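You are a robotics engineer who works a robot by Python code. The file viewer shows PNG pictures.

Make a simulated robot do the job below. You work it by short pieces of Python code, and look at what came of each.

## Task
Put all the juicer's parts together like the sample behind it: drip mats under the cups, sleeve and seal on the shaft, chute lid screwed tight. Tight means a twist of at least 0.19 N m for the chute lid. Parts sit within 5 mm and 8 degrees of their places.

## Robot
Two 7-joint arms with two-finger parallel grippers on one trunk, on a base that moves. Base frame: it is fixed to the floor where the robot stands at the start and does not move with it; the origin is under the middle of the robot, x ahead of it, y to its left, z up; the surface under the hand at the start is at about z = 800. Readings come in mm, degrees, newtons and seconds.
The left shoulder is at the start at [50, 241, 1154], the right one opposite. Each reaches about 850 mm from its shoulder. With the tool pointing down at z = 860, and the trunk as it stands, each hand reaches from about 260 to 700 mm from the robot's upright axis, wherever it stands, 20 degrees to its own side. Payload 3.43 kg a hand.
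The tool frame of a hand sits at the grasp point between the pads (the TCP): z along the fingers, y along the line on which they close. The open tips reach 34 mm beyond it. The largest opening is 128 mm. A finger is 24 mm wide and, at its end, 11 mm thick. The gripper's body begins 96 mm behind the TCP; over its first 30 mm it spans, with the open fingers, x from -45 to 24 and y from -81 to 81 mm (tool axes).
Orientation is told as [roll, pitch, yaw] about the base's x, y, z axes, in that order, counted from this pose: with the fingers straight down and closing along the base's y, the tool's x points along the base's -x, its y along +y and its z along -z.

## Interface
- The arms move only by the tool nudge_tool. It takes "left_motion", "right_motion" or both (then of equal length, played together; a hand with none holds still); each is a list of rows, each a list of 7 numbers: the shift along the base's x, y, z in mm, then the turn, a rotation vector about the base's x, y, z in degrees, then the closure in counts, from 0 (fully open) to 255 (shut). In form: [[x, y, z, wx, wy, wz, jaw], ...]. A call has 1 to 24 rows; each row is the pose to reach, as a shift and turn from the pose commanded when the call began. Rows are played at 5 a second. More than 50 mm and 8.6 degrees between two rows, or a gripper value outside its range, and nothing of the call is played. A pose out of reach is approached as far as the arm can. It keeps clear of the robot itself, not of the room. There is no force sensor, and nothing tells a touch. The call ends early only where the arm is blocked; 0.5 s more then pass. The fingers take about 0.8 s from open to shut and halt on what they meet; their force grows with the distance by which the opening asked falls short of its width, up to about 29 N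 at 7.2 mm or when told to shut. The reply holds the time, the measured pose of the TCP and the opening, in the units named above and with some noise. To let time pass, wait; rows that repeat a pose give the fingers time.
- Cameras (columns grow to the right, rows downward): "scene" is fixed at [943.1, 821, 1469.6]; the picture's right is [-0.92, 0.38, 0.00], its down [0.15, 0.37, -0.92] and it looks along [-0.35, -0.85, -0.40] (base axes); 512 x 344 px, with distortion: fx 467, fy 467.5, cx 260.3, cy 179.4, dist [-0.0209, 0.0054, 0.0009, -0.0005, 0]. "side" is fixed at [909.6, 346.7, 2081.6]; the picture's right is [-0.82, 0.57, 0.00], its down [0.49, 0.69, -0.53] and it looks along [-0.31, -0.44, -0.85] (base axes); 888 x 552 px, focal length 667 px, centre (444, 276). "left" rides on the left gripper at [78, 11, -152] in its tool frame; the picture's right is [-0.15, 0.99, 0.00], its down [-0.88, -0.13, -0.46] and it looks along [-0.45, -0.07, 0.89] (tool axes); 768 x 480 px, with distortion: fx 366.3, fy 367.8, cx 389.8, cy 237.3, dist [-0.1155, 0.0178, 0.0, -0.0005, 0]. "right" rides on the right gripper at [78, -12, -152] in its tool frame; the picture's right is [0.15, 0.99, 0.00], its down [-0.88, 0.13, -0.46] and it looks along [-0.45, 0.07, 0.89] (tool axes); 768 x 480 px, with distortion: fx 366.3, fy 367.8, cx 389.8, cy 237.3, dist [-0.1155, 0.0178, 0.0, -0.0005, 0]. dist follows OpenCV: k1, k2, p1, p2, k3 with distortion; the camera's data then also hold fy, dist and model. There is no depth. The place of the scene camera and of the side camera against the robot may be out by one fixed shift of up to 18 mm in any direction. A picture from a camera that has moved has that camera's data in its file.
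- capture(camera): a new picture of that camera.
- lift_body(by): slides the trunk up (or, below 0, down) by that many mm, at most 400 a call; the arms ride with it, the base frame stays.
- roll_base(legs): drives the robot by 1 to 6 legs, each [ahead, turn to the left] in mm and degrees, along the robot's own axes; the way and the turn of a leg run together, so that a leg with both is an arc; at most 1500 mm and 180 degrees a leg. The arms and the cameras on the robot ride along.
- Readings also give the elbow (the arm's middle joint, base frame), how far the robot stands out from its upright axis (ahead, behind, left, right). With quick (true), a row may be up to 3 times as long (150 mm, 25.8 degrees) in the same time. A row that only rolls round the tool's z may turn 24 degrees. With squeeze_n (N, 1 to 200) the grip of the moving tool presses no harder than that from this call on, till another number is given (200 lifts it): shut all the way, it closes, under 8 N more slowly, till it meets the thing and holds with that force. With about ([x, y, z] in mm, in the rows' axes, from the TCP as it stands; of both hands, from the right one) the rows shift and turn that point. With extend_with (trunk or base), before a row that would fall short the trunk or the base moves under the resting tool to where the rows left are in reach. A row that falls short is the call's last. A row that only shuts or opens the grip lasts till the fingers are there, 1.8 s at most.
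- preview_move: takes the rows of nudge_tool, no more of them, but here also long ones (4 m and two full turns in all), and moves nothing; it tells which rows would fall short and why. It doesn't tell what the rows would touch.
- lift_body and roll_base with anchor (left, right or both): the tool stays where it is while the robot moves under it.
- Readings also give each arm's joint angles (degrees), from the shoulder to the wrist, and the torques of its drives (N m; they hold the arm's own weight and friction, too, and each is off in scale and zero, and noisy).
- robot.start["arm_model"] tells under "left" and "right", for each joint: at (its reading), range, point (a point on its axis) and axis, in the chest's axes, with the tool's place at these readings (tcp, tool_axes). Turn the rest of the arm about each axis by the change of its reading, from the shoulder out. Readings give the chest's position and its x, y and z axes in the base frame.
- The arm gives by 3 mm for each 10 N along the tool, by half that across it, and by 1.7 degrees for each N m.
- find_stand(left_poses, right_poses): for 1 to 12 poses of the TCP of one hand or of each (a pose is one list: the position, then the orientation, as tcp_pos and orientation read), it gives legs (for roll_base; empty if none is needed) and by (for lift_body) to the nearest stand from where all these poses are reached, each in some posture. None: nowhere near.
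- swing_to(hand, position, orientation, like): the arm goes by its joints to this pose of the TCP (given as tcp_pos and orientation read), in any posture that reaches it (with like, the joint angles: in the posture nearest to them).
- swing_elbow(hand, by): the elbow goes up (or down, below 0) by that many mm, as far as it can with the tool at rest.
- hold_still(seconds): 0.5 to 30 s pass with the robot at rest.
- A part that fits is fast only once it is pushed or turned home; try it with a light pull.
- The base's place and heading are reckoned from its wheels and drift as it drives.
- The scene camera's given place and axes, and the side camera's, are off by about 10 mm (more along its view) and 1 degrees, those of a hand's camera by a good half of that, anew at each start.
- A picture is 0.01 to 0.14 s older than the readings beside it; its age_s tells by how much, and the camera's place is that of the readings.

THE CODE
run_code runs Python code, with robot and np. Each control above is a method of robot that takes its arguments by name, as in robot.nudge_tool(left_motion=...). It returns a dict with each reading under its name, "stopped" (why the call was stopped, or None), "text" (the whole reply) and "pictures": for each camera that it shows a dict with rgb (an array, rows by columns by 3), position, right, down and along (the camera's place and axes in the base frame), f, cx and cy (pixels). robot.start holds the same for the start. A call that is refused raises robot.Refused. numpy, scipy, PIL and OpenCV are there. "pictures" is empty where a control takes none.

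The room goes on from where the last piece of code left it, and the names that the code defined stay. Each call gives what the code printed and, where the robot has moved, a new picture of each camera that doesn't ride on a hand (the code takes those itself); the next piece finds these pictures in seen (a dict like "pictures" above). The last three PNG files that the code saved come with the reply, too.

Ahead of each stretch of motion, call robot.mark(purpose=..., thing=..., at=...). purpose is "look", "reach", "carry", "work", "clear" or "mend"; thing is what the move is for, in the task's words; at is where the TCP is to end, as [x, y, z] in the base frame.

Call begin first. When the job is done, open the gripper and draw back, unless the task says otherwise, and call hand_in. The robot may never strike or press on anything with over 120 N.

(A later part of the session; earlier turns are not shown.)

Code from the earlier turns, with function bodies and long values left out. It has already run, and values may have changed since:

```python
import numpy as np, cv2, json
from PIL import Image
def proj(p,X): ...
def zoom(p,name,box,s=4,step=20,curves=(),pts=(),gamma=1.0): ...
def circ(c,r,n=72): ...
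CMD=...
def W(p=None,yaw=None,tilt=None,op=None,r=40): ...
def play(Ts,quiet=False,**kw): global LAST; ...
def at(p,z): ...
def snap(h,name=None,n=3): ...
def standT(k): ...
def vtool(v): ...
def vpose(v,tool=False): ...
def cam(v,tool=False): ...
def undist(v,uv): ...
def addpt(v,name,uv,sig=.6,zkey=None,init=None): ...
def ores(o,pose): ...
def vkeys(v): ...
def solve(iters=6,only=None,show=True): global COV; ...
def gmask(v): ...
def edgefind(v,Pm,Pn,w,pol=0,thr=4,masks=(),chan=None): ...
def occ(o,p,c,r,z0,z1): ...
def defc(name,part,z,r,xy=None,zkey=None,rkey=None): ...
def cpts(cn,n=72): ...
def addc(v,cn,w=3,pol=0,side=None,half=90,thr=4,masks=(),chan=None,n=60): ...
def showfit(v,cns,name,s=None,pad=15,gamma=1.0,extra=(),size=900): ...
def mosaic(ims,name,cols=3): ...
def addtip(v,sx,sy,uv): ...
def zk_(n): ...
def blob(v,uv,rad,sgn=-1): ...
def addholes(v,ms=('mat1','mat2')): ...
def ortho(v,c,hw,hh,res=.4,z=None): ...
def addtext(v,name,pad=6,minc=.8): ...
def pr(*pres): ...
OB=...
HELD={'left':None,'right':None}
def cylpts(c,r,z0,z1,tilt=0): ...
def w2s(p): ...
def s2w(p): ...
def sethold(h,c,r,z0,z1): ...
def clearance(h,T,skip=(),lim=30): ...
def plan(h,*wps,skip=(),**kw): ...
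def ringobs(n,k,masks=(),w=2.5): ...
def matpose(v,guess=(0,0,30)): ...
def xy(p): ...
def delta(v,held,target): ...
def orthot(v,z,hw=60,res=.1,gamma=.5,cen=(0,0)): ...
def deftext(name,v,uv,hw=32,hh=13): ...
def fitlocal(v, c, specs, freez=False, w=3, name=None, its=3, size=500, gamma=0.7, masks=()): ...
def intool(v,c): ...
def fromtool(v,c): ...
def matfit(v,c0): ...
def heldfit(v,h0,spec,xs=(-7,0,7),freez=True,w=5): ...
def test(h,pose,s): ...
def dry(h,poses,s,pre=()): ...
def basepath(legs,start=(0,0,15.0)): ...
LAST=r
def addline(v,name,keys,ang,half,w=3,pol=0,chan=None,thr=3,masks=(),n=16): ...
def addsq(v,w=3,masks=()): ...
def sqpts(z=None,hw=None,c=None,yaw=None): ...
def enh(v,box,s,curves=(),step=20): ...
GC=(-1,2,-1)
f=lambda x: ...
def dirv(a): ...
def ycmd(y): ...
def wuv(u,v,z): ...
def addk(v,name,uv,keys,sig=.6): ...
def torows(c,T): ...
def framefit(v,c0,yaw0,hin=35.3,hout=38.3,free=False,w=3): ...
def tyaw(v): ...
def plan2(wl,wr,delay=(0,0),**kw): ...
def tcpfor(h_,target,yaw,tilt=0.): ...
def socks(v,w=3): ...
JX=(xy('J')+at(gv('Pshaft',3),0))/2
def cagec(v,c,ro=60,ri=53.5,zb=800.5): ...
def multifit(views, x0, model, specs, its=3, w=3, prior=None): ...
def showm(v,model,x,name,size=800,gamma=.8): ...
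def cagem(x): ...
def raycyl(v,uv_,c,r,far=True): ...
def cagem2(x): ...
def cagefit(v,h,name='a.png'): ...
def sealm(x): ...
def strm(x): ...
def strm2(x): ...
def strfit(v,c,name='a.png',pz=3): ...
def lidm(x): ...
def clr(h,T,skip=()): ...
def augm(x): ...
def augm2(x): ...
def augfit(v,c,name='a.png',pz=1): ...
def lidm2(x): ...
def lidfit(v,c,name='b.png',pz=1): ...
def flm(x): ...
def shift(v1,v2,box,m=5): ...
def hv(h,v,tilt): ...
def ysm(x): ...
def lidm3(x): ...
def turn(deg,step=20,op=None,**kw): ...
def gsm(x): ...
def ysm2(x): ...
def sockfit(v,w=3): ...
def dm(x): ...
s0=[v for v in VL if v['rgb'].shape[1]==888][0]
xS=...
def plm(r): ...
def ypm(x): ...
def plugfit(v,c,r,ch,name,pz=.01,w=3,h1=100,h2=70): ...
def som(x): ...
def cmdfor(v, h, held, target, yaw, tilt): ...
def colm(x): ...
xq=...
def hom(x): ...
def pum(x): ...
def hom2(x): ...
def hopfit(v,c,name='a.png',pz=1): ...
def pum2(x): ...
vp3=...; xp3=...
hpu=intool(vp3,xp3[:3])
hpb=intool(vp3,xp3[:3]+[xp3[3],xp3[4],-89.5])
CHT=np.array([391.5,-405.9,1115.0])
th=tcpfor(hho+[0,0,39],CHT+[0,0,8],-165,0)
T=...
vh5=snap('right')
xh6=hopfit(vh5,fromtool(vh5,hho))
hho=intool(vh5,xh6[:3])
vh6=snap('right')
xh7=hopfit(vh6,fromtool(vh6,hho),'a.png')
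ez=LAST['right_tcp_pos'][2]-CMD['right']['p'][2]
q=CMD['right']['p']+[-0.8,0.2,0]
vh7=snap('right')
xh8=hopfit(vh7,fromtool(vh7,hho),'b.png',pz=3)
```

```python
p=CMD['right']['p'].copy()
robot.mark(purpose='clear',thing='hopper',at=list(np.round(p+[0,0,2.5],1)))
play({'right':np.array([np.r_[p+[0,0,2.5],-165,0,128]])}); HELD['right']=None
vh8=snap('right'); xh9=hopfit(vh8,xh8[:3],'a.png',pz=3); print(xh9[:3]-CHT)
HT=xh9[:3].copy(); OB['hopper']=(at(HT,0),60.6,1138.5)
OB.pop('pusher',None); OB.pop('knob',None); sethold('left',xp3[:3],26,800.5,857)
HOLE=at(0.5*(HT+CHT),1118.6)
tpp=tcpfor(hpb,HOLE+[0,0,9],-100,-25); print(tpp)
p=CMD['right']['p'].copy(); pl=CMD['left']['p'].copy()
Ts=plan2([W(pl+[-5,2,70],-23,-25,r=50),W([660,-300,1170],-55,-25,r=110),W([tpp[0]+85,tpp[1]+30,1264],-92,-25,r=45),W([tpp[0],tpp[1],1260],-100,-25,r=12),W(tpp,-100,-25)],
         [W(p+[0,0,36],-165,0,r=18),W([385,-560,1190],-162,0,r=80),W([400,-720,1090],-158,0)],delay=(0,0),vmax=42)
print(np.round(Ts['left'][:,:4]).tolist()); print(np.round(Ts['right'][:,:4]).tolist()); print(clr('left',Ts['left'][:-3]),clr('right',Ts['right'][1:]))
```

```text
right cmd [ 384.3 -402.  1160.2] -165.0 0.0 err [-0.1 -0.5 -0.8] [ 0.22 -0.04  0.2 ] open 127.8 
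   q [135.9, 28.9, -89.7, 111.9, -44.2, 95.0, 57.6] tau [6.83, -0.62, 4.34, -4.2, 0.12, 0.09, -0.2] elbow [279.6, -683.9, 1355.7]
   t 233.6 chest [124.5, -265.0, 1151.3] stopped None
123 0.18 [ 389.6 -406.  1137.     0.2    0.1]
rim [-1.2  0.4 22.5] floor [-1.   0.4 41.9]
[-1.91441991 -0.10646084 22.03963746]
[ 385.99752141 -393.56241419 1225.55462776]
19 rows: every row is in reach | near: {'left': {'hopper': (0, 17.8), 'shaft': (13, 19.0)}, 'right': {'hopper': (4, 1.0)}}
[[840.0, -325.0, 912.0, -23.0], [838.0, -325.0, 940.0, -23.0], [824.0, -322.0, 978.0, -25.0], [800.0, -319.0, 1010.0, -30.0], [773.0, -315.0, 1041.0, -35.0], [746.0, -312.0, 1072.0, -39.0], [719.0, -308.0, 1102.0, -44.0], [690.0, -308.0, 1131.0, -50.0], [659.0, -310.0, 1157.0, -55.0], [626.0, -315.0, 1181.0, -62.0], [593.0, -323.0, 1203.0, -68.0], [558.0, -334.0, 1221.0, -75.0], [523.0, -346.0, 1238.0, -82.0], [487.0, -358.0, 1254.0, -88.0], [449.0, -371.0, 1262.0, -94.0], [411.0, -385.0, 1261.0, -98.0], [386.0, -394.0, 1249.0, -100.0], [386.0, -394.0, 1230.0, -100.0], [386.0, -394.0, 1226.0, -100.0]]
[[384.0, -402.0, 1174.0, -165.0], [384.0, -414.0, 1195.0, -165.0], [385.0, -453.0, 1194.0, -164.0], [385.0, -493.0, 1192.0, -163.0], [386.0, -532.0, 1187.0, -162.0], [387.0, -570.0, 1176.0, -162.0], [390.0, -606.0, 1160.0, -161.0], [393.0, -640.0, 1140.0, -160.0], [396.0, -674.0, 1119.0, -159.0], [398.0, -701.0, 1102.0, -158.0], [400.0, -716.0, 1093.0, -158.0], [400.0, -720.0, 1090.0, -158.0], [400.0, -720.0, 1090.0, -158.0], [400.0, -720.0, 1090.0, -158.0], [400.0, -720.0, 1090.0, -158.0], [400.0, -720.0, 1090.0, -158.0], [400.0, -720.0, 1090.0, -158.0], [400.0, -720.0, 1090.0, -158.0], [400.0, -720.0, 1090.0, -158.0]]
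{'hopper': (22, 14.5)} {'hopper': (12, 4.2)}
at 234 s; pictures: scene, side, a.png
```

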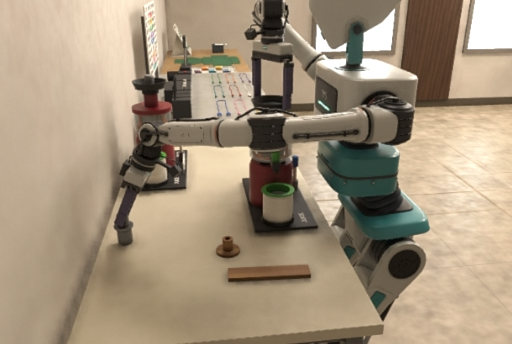

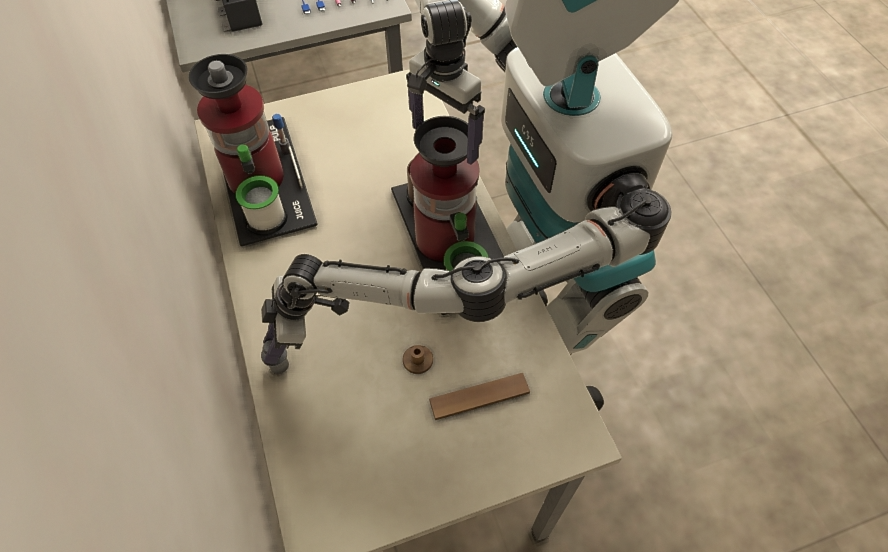

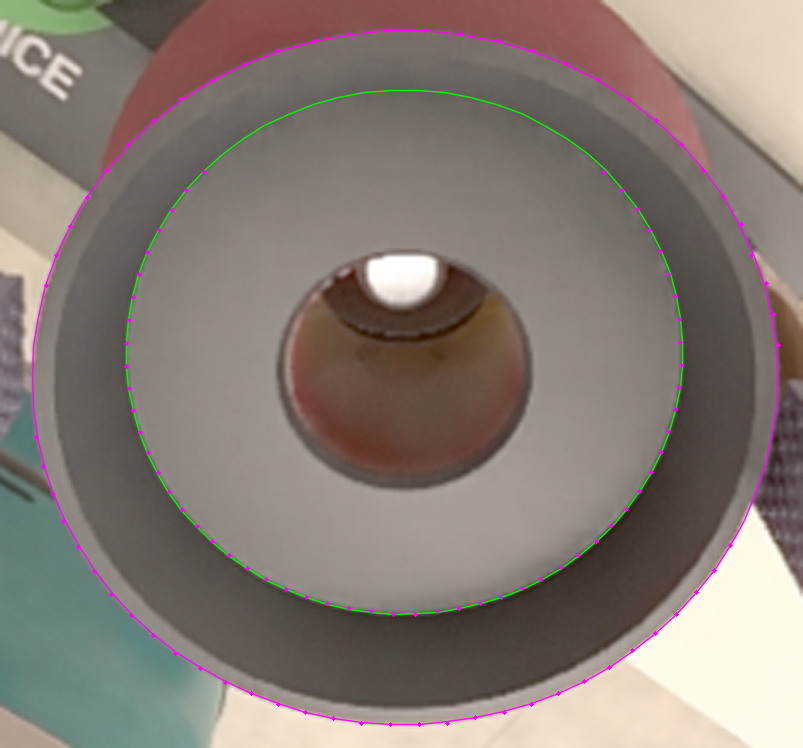

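```python
HOLE=np.array([390.8,-405.9,1117.8]); tpp=tcpfor(hpb,HOLE+[0,0,10],-100,-25)
Ts=plan2([W(pl+[-5,2,70],-23,-25,r=50),W([660,-300,1170],-55,-25,r=110),W([tpp[0]+85,tpp[1]+30,1264],-92,-25,r=45),W([tpp[0],tpp[1],1260],-100,-25,r=12),W(tpp,-100,-25)],
         [W(p+[0,0,42],-165,0,r=16),W([385,-580,1200],-162,0,r=70),W([400,-720,1090],-158,0)],delay=(0,0),vmax=42)
print(clr('right',Ts['right'][1:]))
robot.mark(purpose='carry',thing='pusher into the chute (left hand); right hand draws back',at=[round(tpp[0],1),round(tpp[1],1),1166])
play(Ts)
vp4=snap('left')
print('shift',shift(vp3,vp4,(362,215,420,245)),shift(vp3,vp4,(365,165,415,190)))
multifit.E=[]
def both(x):
    M=pum2(x); return dict(k=M['k'],f=M['f'],b=M['b'],h=(at(HT,1117.6),22),c=(CHT,20.8),o=(HT,60.6))
tp_=fromtool(vp4,hpu); bp_=fromtool(vp4,hpb); print(tp_,bp_)
showm(vp4,both,[*tp_,*(bp_-tp_)[:2]],'a.png',gamma=.6,size=900)
mosaic([zoom(vp3,None,(340,90,440,260),5,10),zoom(vp4,None,(340,90,440,260),5,10,gamma=.7)],'b.png',2)
```

```text
19 rows: every row is in reach | near: {'left': {'hopper': (0, 17.8), 'shaft': (13, 19.0)}, 'right': {'hopper': (4, 0.8)}}
{'hopper': (25, 4.2)}
left cmd [ 386.3 -393.5 1225.8] -100.0 -25.0 err [-0.4 -0.5 -1. ] [-0.06 -0.36  0.27] open 30.4 
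   q [125.2, 16.3, -71.1, 99.6, 126.6, -84.1, 8.3] tau [10.3, 1.72, 4.95, -2.76, 0.07, 0.51, -0.02] elbow [480.4, -27.5, 1328.8]
right cmd [ 400. -720. 1090.] -158.0 0.0 err [ 0.8 -0.7 -0.9] [0.32 0.02 0.  ] open 127.8 
   q [130.5, 74.2, -103.7, 107.9, -71.0, 110.4, 1.7] tau [6.27, -6.27, 5.8, -1.33, 0.06, 0.07, -0.17] elbow [135.7, -814.5, 1214.4]
   t 237.8 chest [124.5, -265.1, 1151.0] stopped None
shift (array([-0.25 , -0.625]), 0.59) (array([ 5.   , -0.875]), 0.75)
[ 391.02345519 -406.60019643 1216.99440352] [ 391.4438078  -405.86326788 1127.49564673]
at 238 s; pictures: scene, side, a.png, b.png
```

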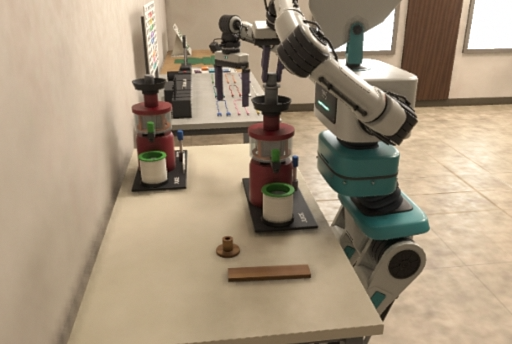

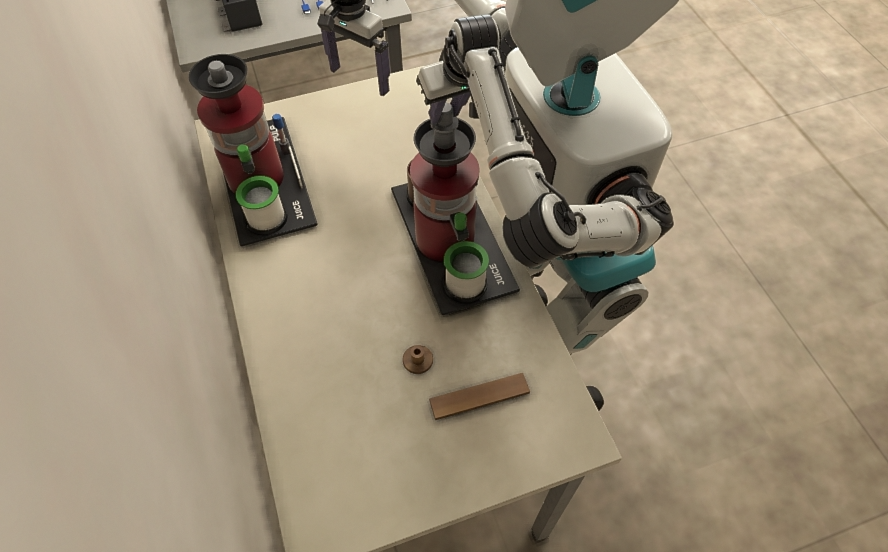

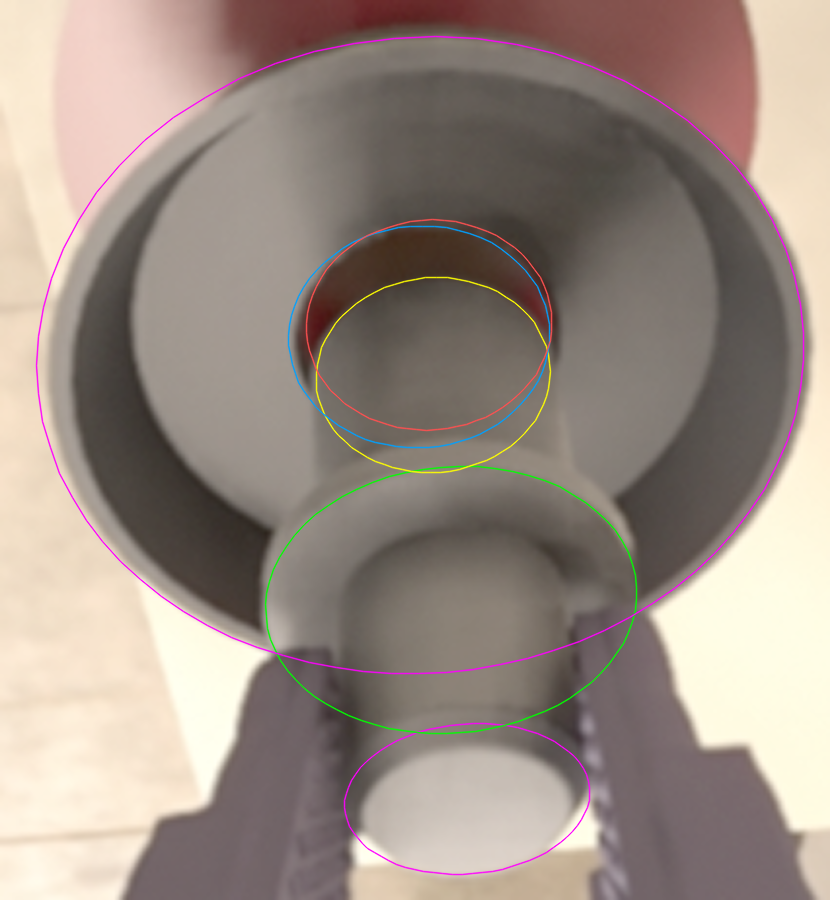

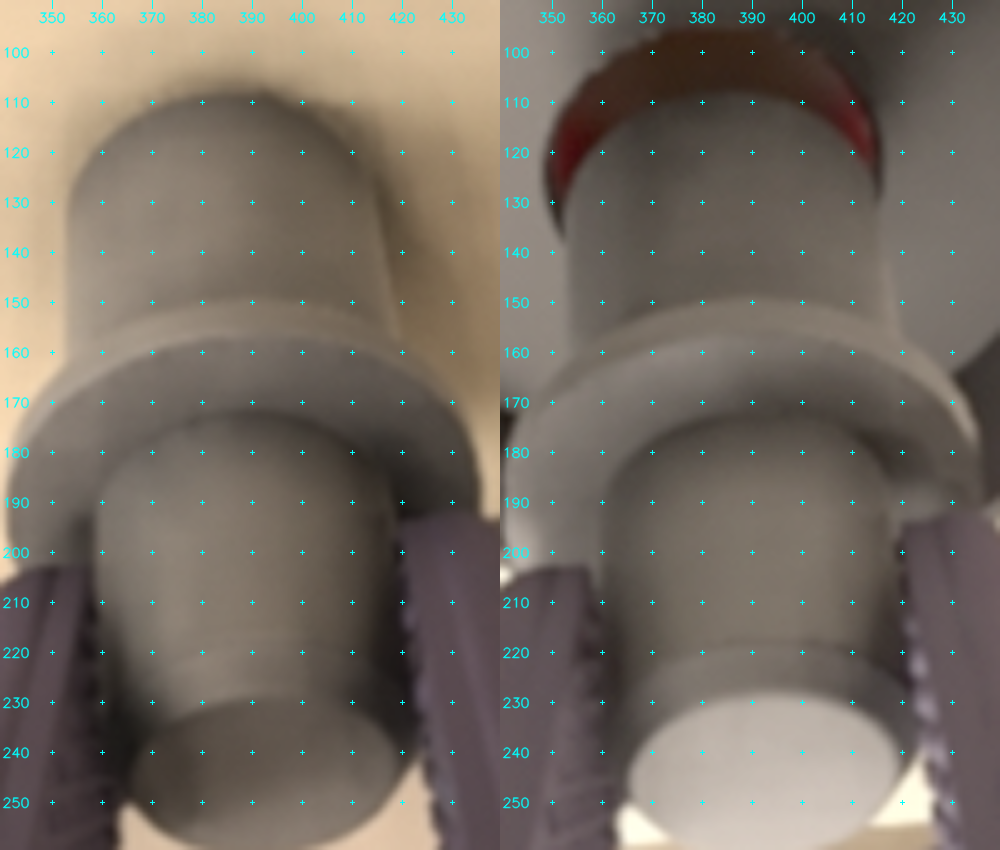

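```python
xh10=multifit(None,[390.9,-405.7,1137,0,0],hom2,[(vp4,'o',0,None,110,None),(vp4,'f',-1,'far',120,None)],prior=[10,10,1.5,.2,.2],w=2.5,its=4)
showm(vp4,hom2,xh10,'a.png',gamma=.6)
print(bp_-xh10[:3])
```

```text
90 0.19 [ 390.6 -407.2 1136.9   -0.1    0. ]
[ 0.81586835  1.3623176  -9.39413141]
at 238 s; pictures: a.png
```

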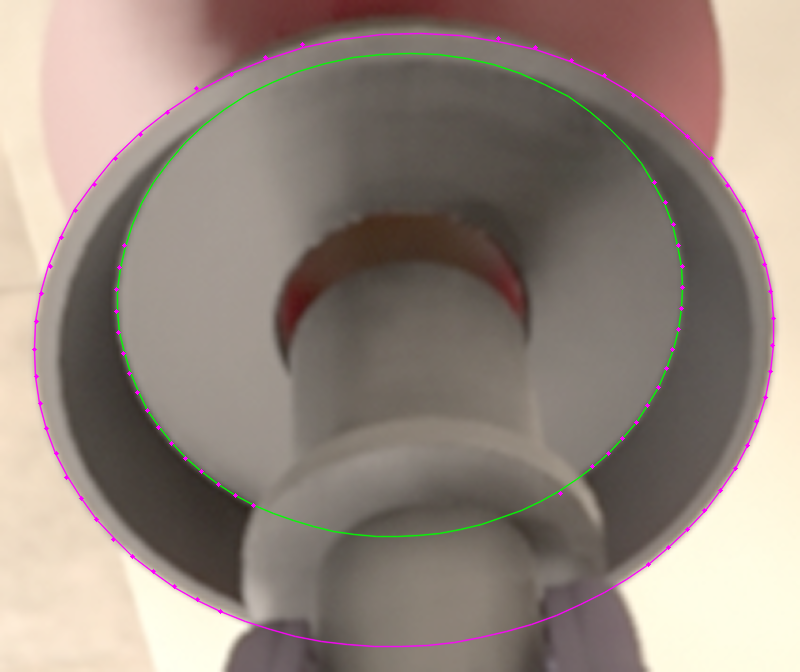

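```python
q=CMD['left']['p']+[-0.3,-1.1,0]
play({'left':np.array([np.r_[q+[0,0,-z],-100,-25,22] for z in (2,6,10,14,18)])})
vp5=snap('left'); print(fromtool(vp5,hpb),shift(vp4,vp5,(365,145,415,178)))
ez=LAST['left_tcp_pos'][2]-CMD['left']['p'][2]
if ez<0.8:
    play({'left':np.array([np.r_[q+[0,0,-z],-100,-25,22] for z in (27,40,51,57,60)])})
vp6=snap('left'); print(fromtool(vp6,hpb),fromtool(vp6,hpu),shift(vp4,vp6,(365,145,415,178)))
zoom(vp6,'a.png',(260,60,520,280),3.6,0,gamma=.7);
```

```text
left cmd [ 386.  -394.6 1207.8] -100.0 -25.0 err [-0.3  0.5  1. ] [-0.06 -0.36  0.27] open 30.4 
   q [124.2, 17.1, -72.6, 102.7, 125.5, -81.6, 8.9] tau [9.59, 0.72, 4.56, -3.25, 0.0, 0.44, -0.1] elbow [481.4, -21.5, 1324.7]
   t 239.2 chest [124.5, -265.0, 1151.4] stopped None
[ 391.01284897 -406.97412699 1110.09327735] (array([0.125, 0.   ]), 0.95)
[ 391.01284897 -406.97412699 1110.09327735] [ 390.60245896 -407.68309647 1199.59230622] (array([0.125, 0.   ]), 0.95)
at 239 s; pictures: scene, side, a.png
```

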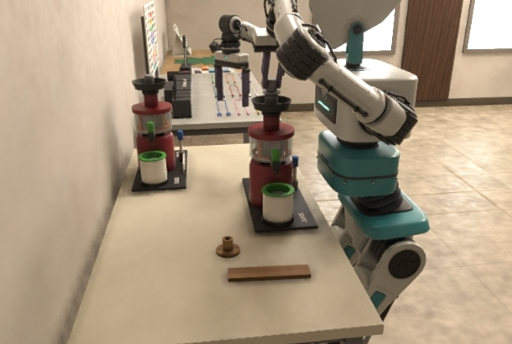

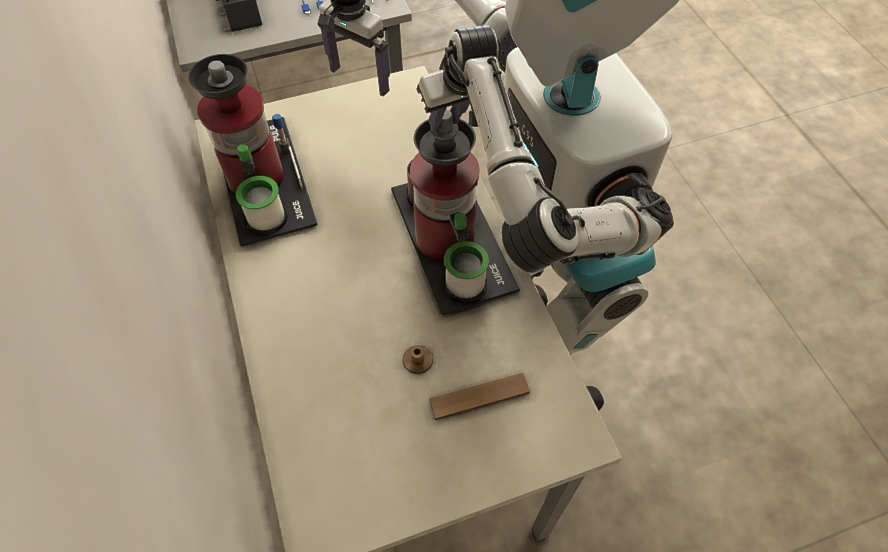

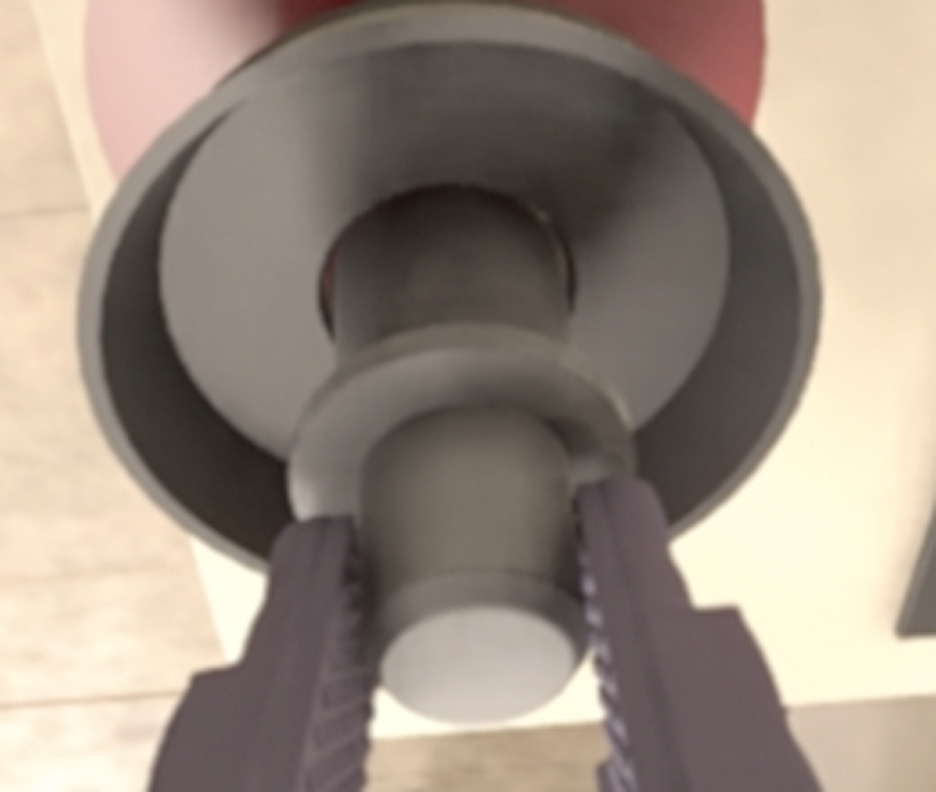

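```python
play({'left':np.array([np.r_[q+[0,0,-z],-100,-25,22] for z in (23,32,44,54,59,61.5)])})
vp6=snap('left'); print(fromtool(vp6,hpb),fromtool(vp6,hpu),shift(vp4,vp6,(365,215,420,245)))
zoom(vp6,'a.png',(240,60,540,300),3.2,0,gamma=.7);
```

```text
left cmd [ 386.  -394.6 1164.3] -100.0 -25.0 err [1.8 1.6 2.2] [-0.02 -0.09  0.14] open 30.4 
   q [120.4, 18.5, -74.8, 109.0, 121.3, -77.2, 11.1] tau [7.97, -0.08, 2.86, -0.99, 0.03, -0.08, -0.1] elbow [493.8, -15.4, 1308.4]
   t 240.5 chest [124.3, -264.7, 1151.6] stopped None
[ 392.54101299 -405.41410341 1068.64820088] [ 392.36997459 -406.06212025 1158.1484693 ] (array([-0.125, -0.125]), 0.95)
at 241 s; pictures: scene, side, a.png
```

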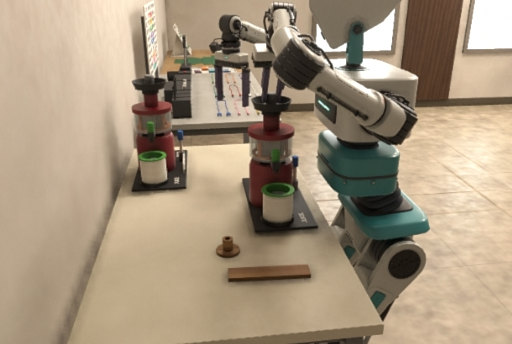

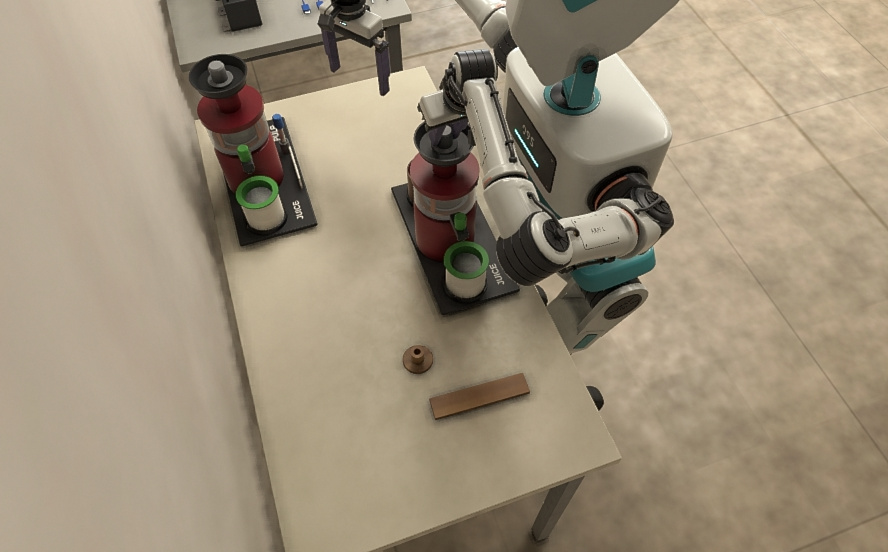

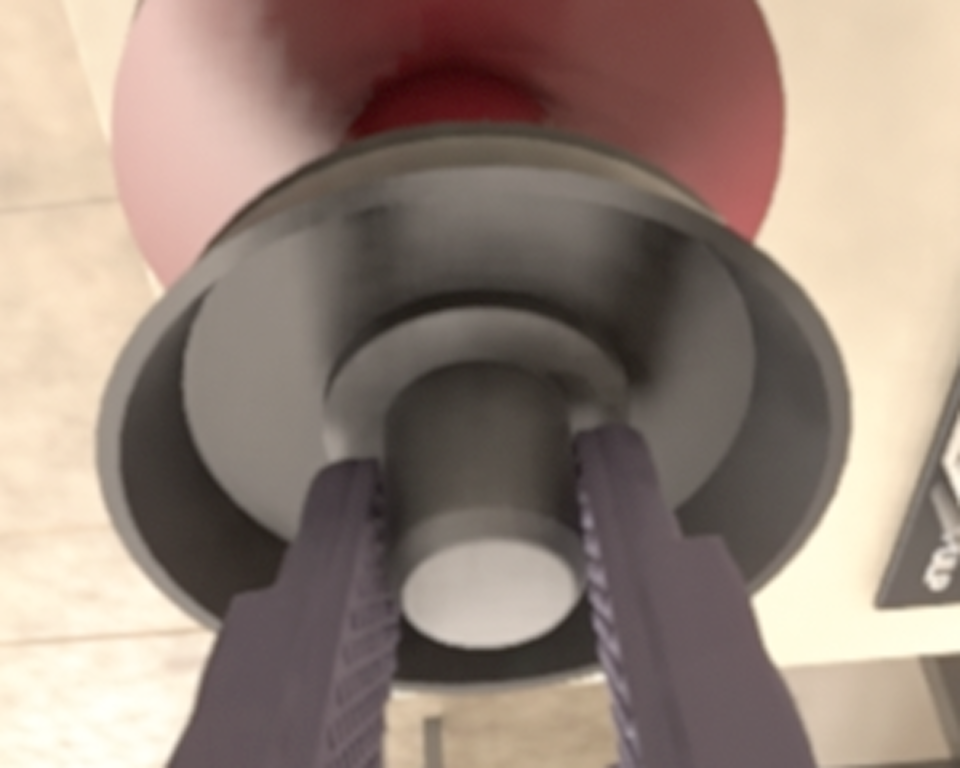

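```python
p=CMD['left']['p'].copy()
OB['shaft']=(at(JX,0),15.5,1159); HELD['left']=None
robot.mark(purpose='clear',thing='pusher',at=[500,-90,1130])
play({'left':np.array([np.r_[p+[0,0,2],-100,-25,50]])})
vp7=snap('left'); zoom(vp7,'a.png',(240,60,540,300),3.2,0,gamma=.7)
p=CMD['left']['p'].copy()
T=plan('left',W(p+[1,6,58],-100,-25,52,r=22),W([440,-240,1215],-85,-15,80,r=80),W([510,-90,1130],-65,0,100))
print(np.round(T).tolist(), clr('left',T[1:]))
```

```text
left cmd [ 386.  -394.6 1166.3] -100.0 -25.0 err [ 0.1  0.7 -1. ] [-0.02 -0.09  0.14] open 50.4 
   q [120.3, 18.6, -74.8, 109.4, 121.1, -77.0, 11.4] tau [9.75, 0.5, 4.76, -2.47, -0.04, 0.54, -0.02] elbow [490.5, -18.7, 1306.2]
   t 241.2 chest [124.5, -265.0, 1151.2] stopped None
12 rows: every row is in reach | near: {'shaft': (10, 0.8), 'hopper': (0, 0.0)}
[[386.0, -393.0, 1180.0, -100.0, -25.0, 50.0], [387.0, -390.0, 1208.0, -100.0, -25.0, 52.0], [398.0, -357.0, 1222.0, -97.0, -23.0, 58.0], [412.0, -318.0, 1220.0, -93.0, -20.0, 65.0], [427.0, -279.0, 1215.0, -89.0, -17.0, 73.0], [442.0, -241.0, 1207.0, -85.0, -14.0, 79.0], [457.0, -204.0, 1193.0, -80.0, -11.0, 85.0], [473.0, -170.0, 1175.0, -76.0, -8.0, 89.0], [488.0, -136.0, 1156.0, -71.0, -5.0, 94.0], [501.0, -110.0, 1141.0, -68.0, -2.0, 97.0], [508.0, -94.0, 1132.0, -66.0, -0.0, 99.0], [510.0, -90.0, 1130.0, -65.0, 0.0, 100.0]] {'shaft': (18, 1.0)}
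at 241 s; pictures: scene, side, a.png
```

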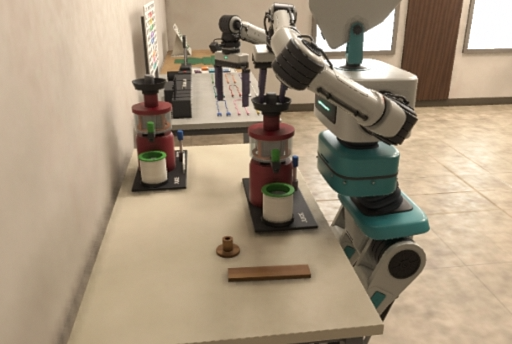

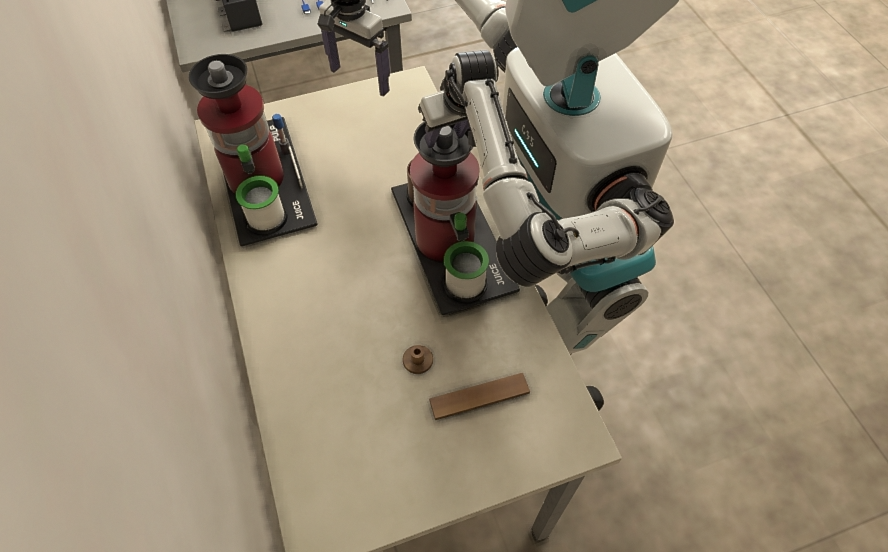

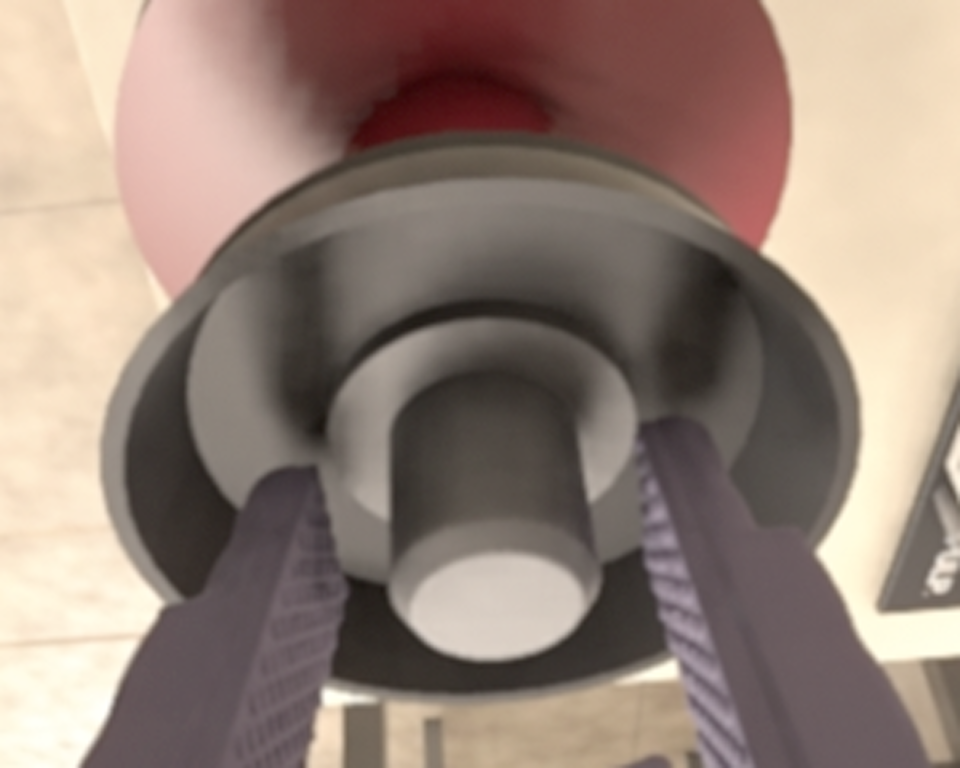

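```python
play({'left':T})
vF=snap('side'); vG=snap('scene'); vLf=snap('left'); vRf=snap('right')
A_=zoom(vF,None,(380,110,530,320),4,0,gamma=.8); B_=zoom(vF,None,(180,45,330,255),4,0,gamma=.8); Image.fromarray(np.hstack([A_,B_])).save('a.png')
A_=zoom(vG,None,(230,80,330,240),5.5,0,gamma=.8); B_=zoom(vG,None,(110,55,210,215),5.5,0,gamma=.8); Image.fromarray(np.hstack([A_,B_])).save('b.png')
Image.fromarray(np.vstack([vLf['rgb'],vRf['rgb']])).save('c.png')
```

```text
left cmd [ 510.  -90. 1130.] -65.0 0.0 err [ 0.5  0.4 -0.6] [-0.14 -0.18  0.1 ] open 99.3 
   q [124.8, 58.4, -88.1, 115.3, 121.3, -109.5, 10.3] tau [9.15, -4.1, 4.23, -1.62, 0.04, -0.07, -0.02] elbow [423.2, 177.1, 1254.2]
   t 244.5 chest [123.5, -264.0, 1152.3] stopped None
at 245 s; pictures: scene, side, a.png, b.png, c.png
```

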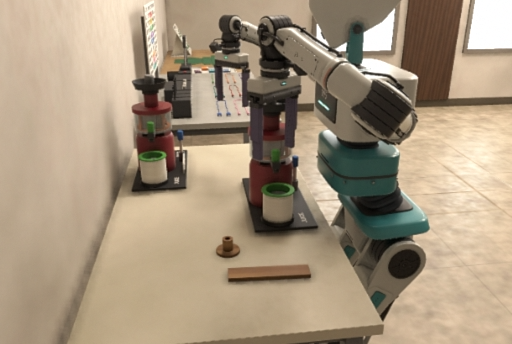

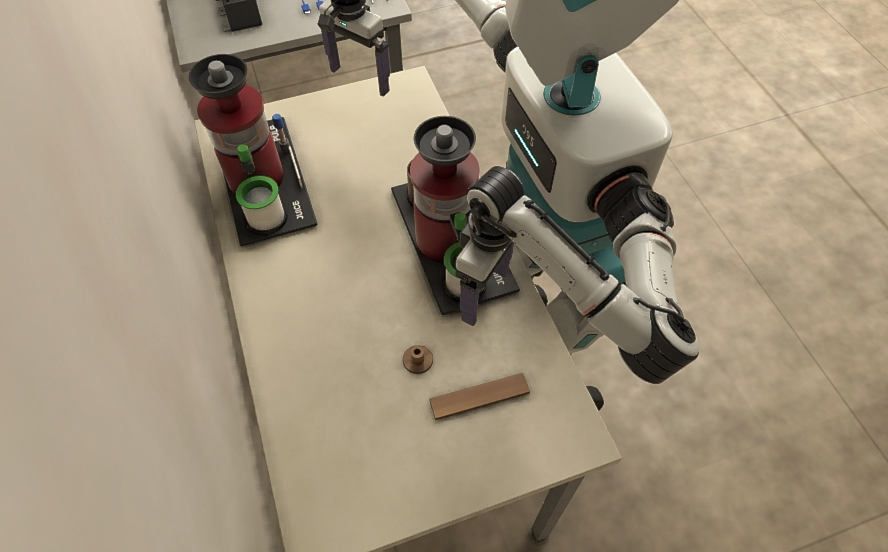

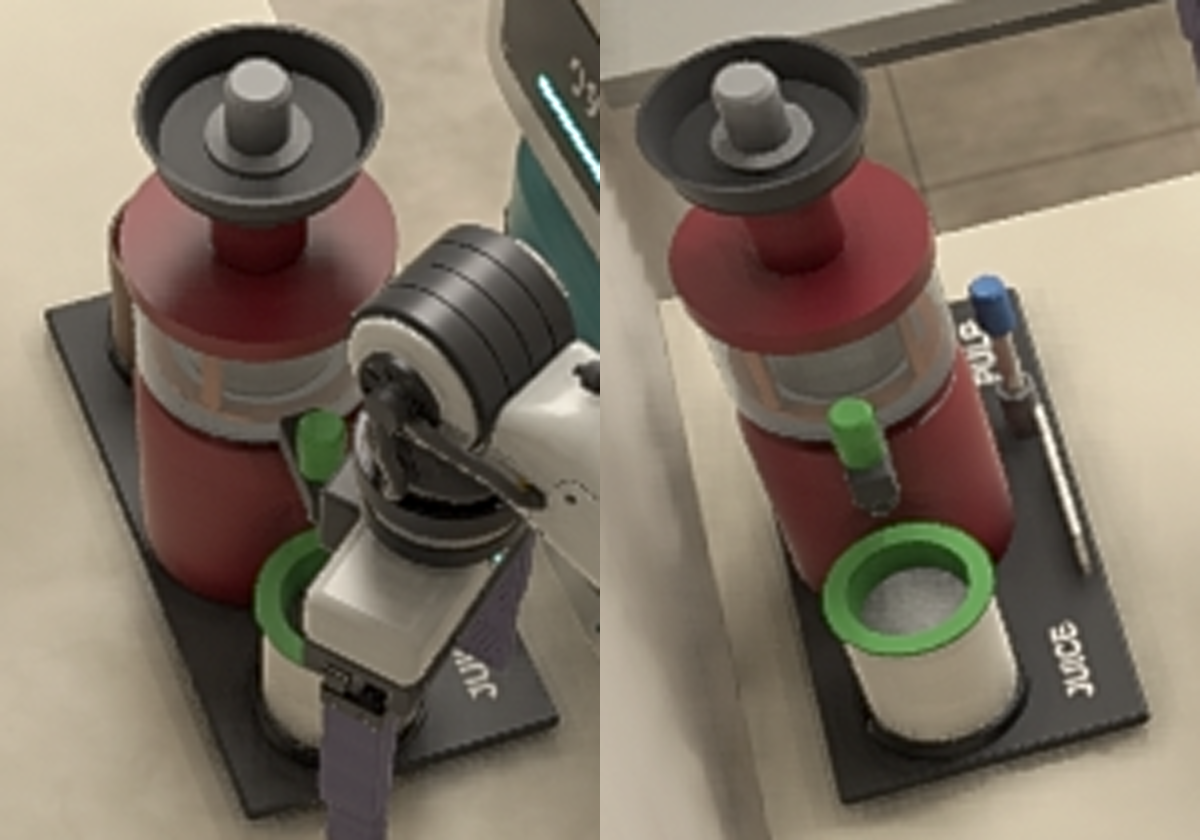

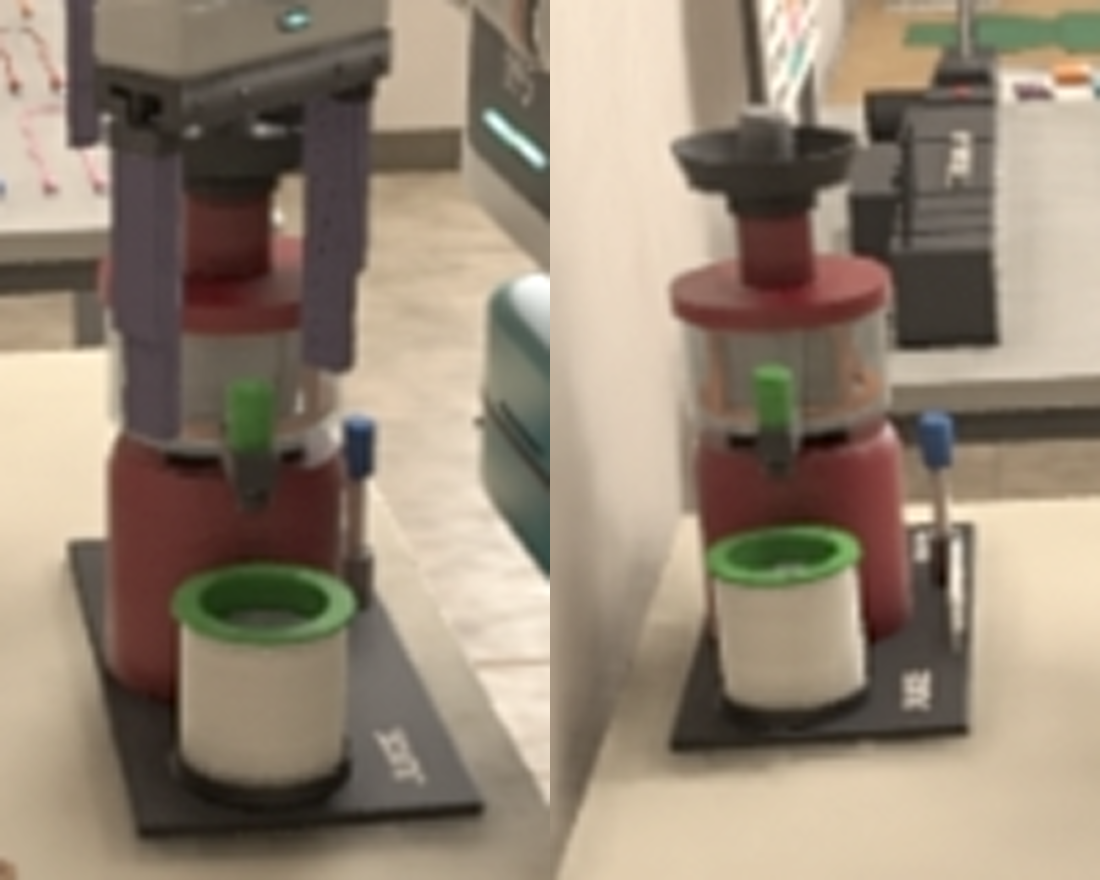

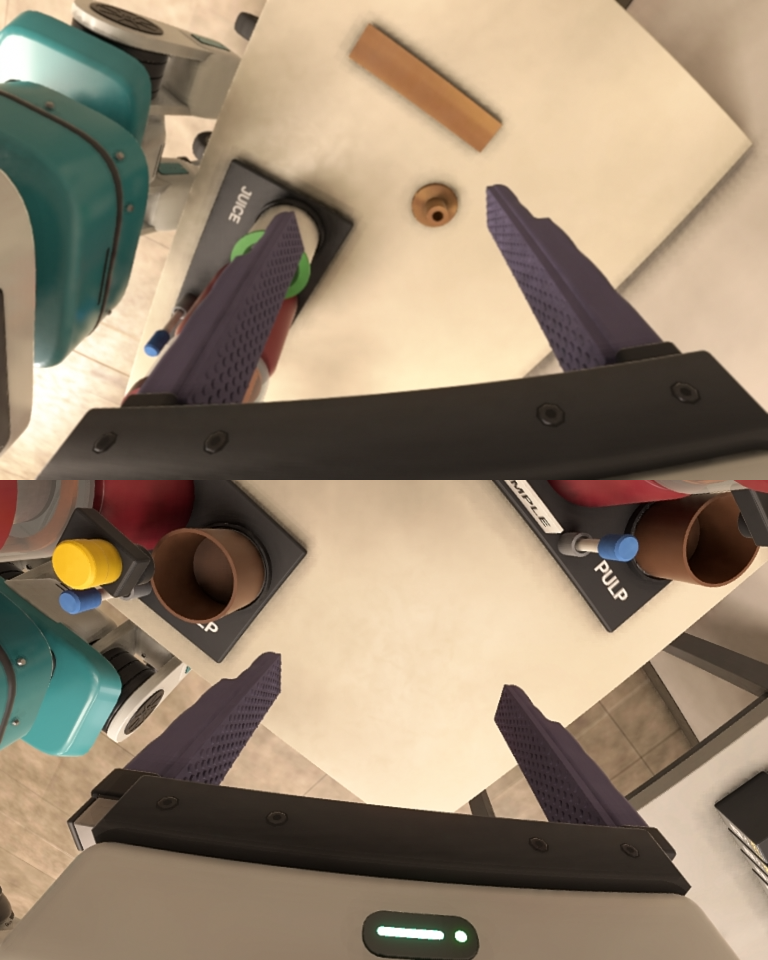

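```python
def rimm(x):
    c=np.array(x[:3]); return dict(o=(c,60.3))
def knm(x):
    c=np.array(x[:3]); return dict(t=(c,13.3))
ims=[]
for nm,c in (('mine',[391.3,-406.4]),('sample',xS[:2])):
    a=multifit(None,[*c,1138],rimm,[(vF,'o',1,'far',110,None)],prior=[.05,.05,10],w=2.5,its=4); ims.append(showm(vF,rimm,a,None,size=330))
    b=multifit(None,[*c,1158],knm,[(vF,'t',-1,None,110,None)],prior=[.05,.05,10],w=2,its=4); ims.append(showm(vF,knm,b,None,size=330))
    print(nm,'hopper rim',round(a[2],1),'pusher top',round(b[2],1))
xo=multifit(None,[419.6,-307.4,1017,984],colm,[(vF,'t',-1,'far',110,GC),(vG,'t',-1,'far',110,GC),(vG,'b',-1,'near',100,GC)],w=2.5,its=5,prior=[1,1,10,10]); print('green column mine',xo[2]-xo[3],'sample',xq[2]-xq[3])
ims+= [showm(vG,colm,xo,None,size=330), zoom(vRf,None,(40,45,150,145),3,0)]
mosaic(ims,'a.png',3)
for nm,b in (('plate corner far',(386,178,402,198)),('plate corner front',(434,300,452,316)),('stand',(400,342,436,376)),('strip',(426,392,450,422)),('sample plate',(232,225,260,250))):
    print(nm,shift(s0,vF,b))
```

```text
47 0.22 [ 391.3 -406.4 1135.2]
75 0.24 [ 391.3 -406.4 1159.9]
mine hopper rim 1135.2 pusher top 1159.9
42 0.21 [ 672.  -822.4 1137.9]
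67 0.14 [ 672.  -822.4 1160.7]
sample hopper rim 1137.9 pusher top 1160.7
128 0.26 [ 420.  -308.4 1018.1  986.5]
green column mine 31.610899408309365 sample 33.49341557144919
plate corner far (array([0., 0.]), 0.99)
plate corner front (array([0., 0.]), 0.92)
stand (array([ 0.  , -0.25]), 0.65)
strip (array([-0.75, -0.5 ]), 0.28)
sample plate (array([0., 0.]), 1.0)
at 245 s; pictures: a.png
```

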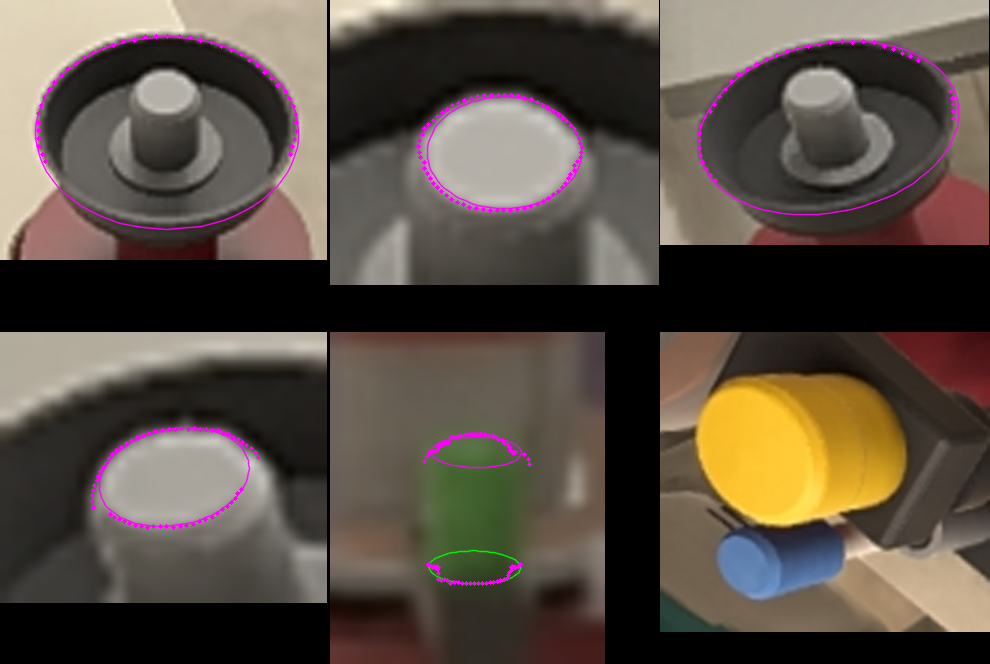

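Request:
hand_in()

```text
Handed in.
```

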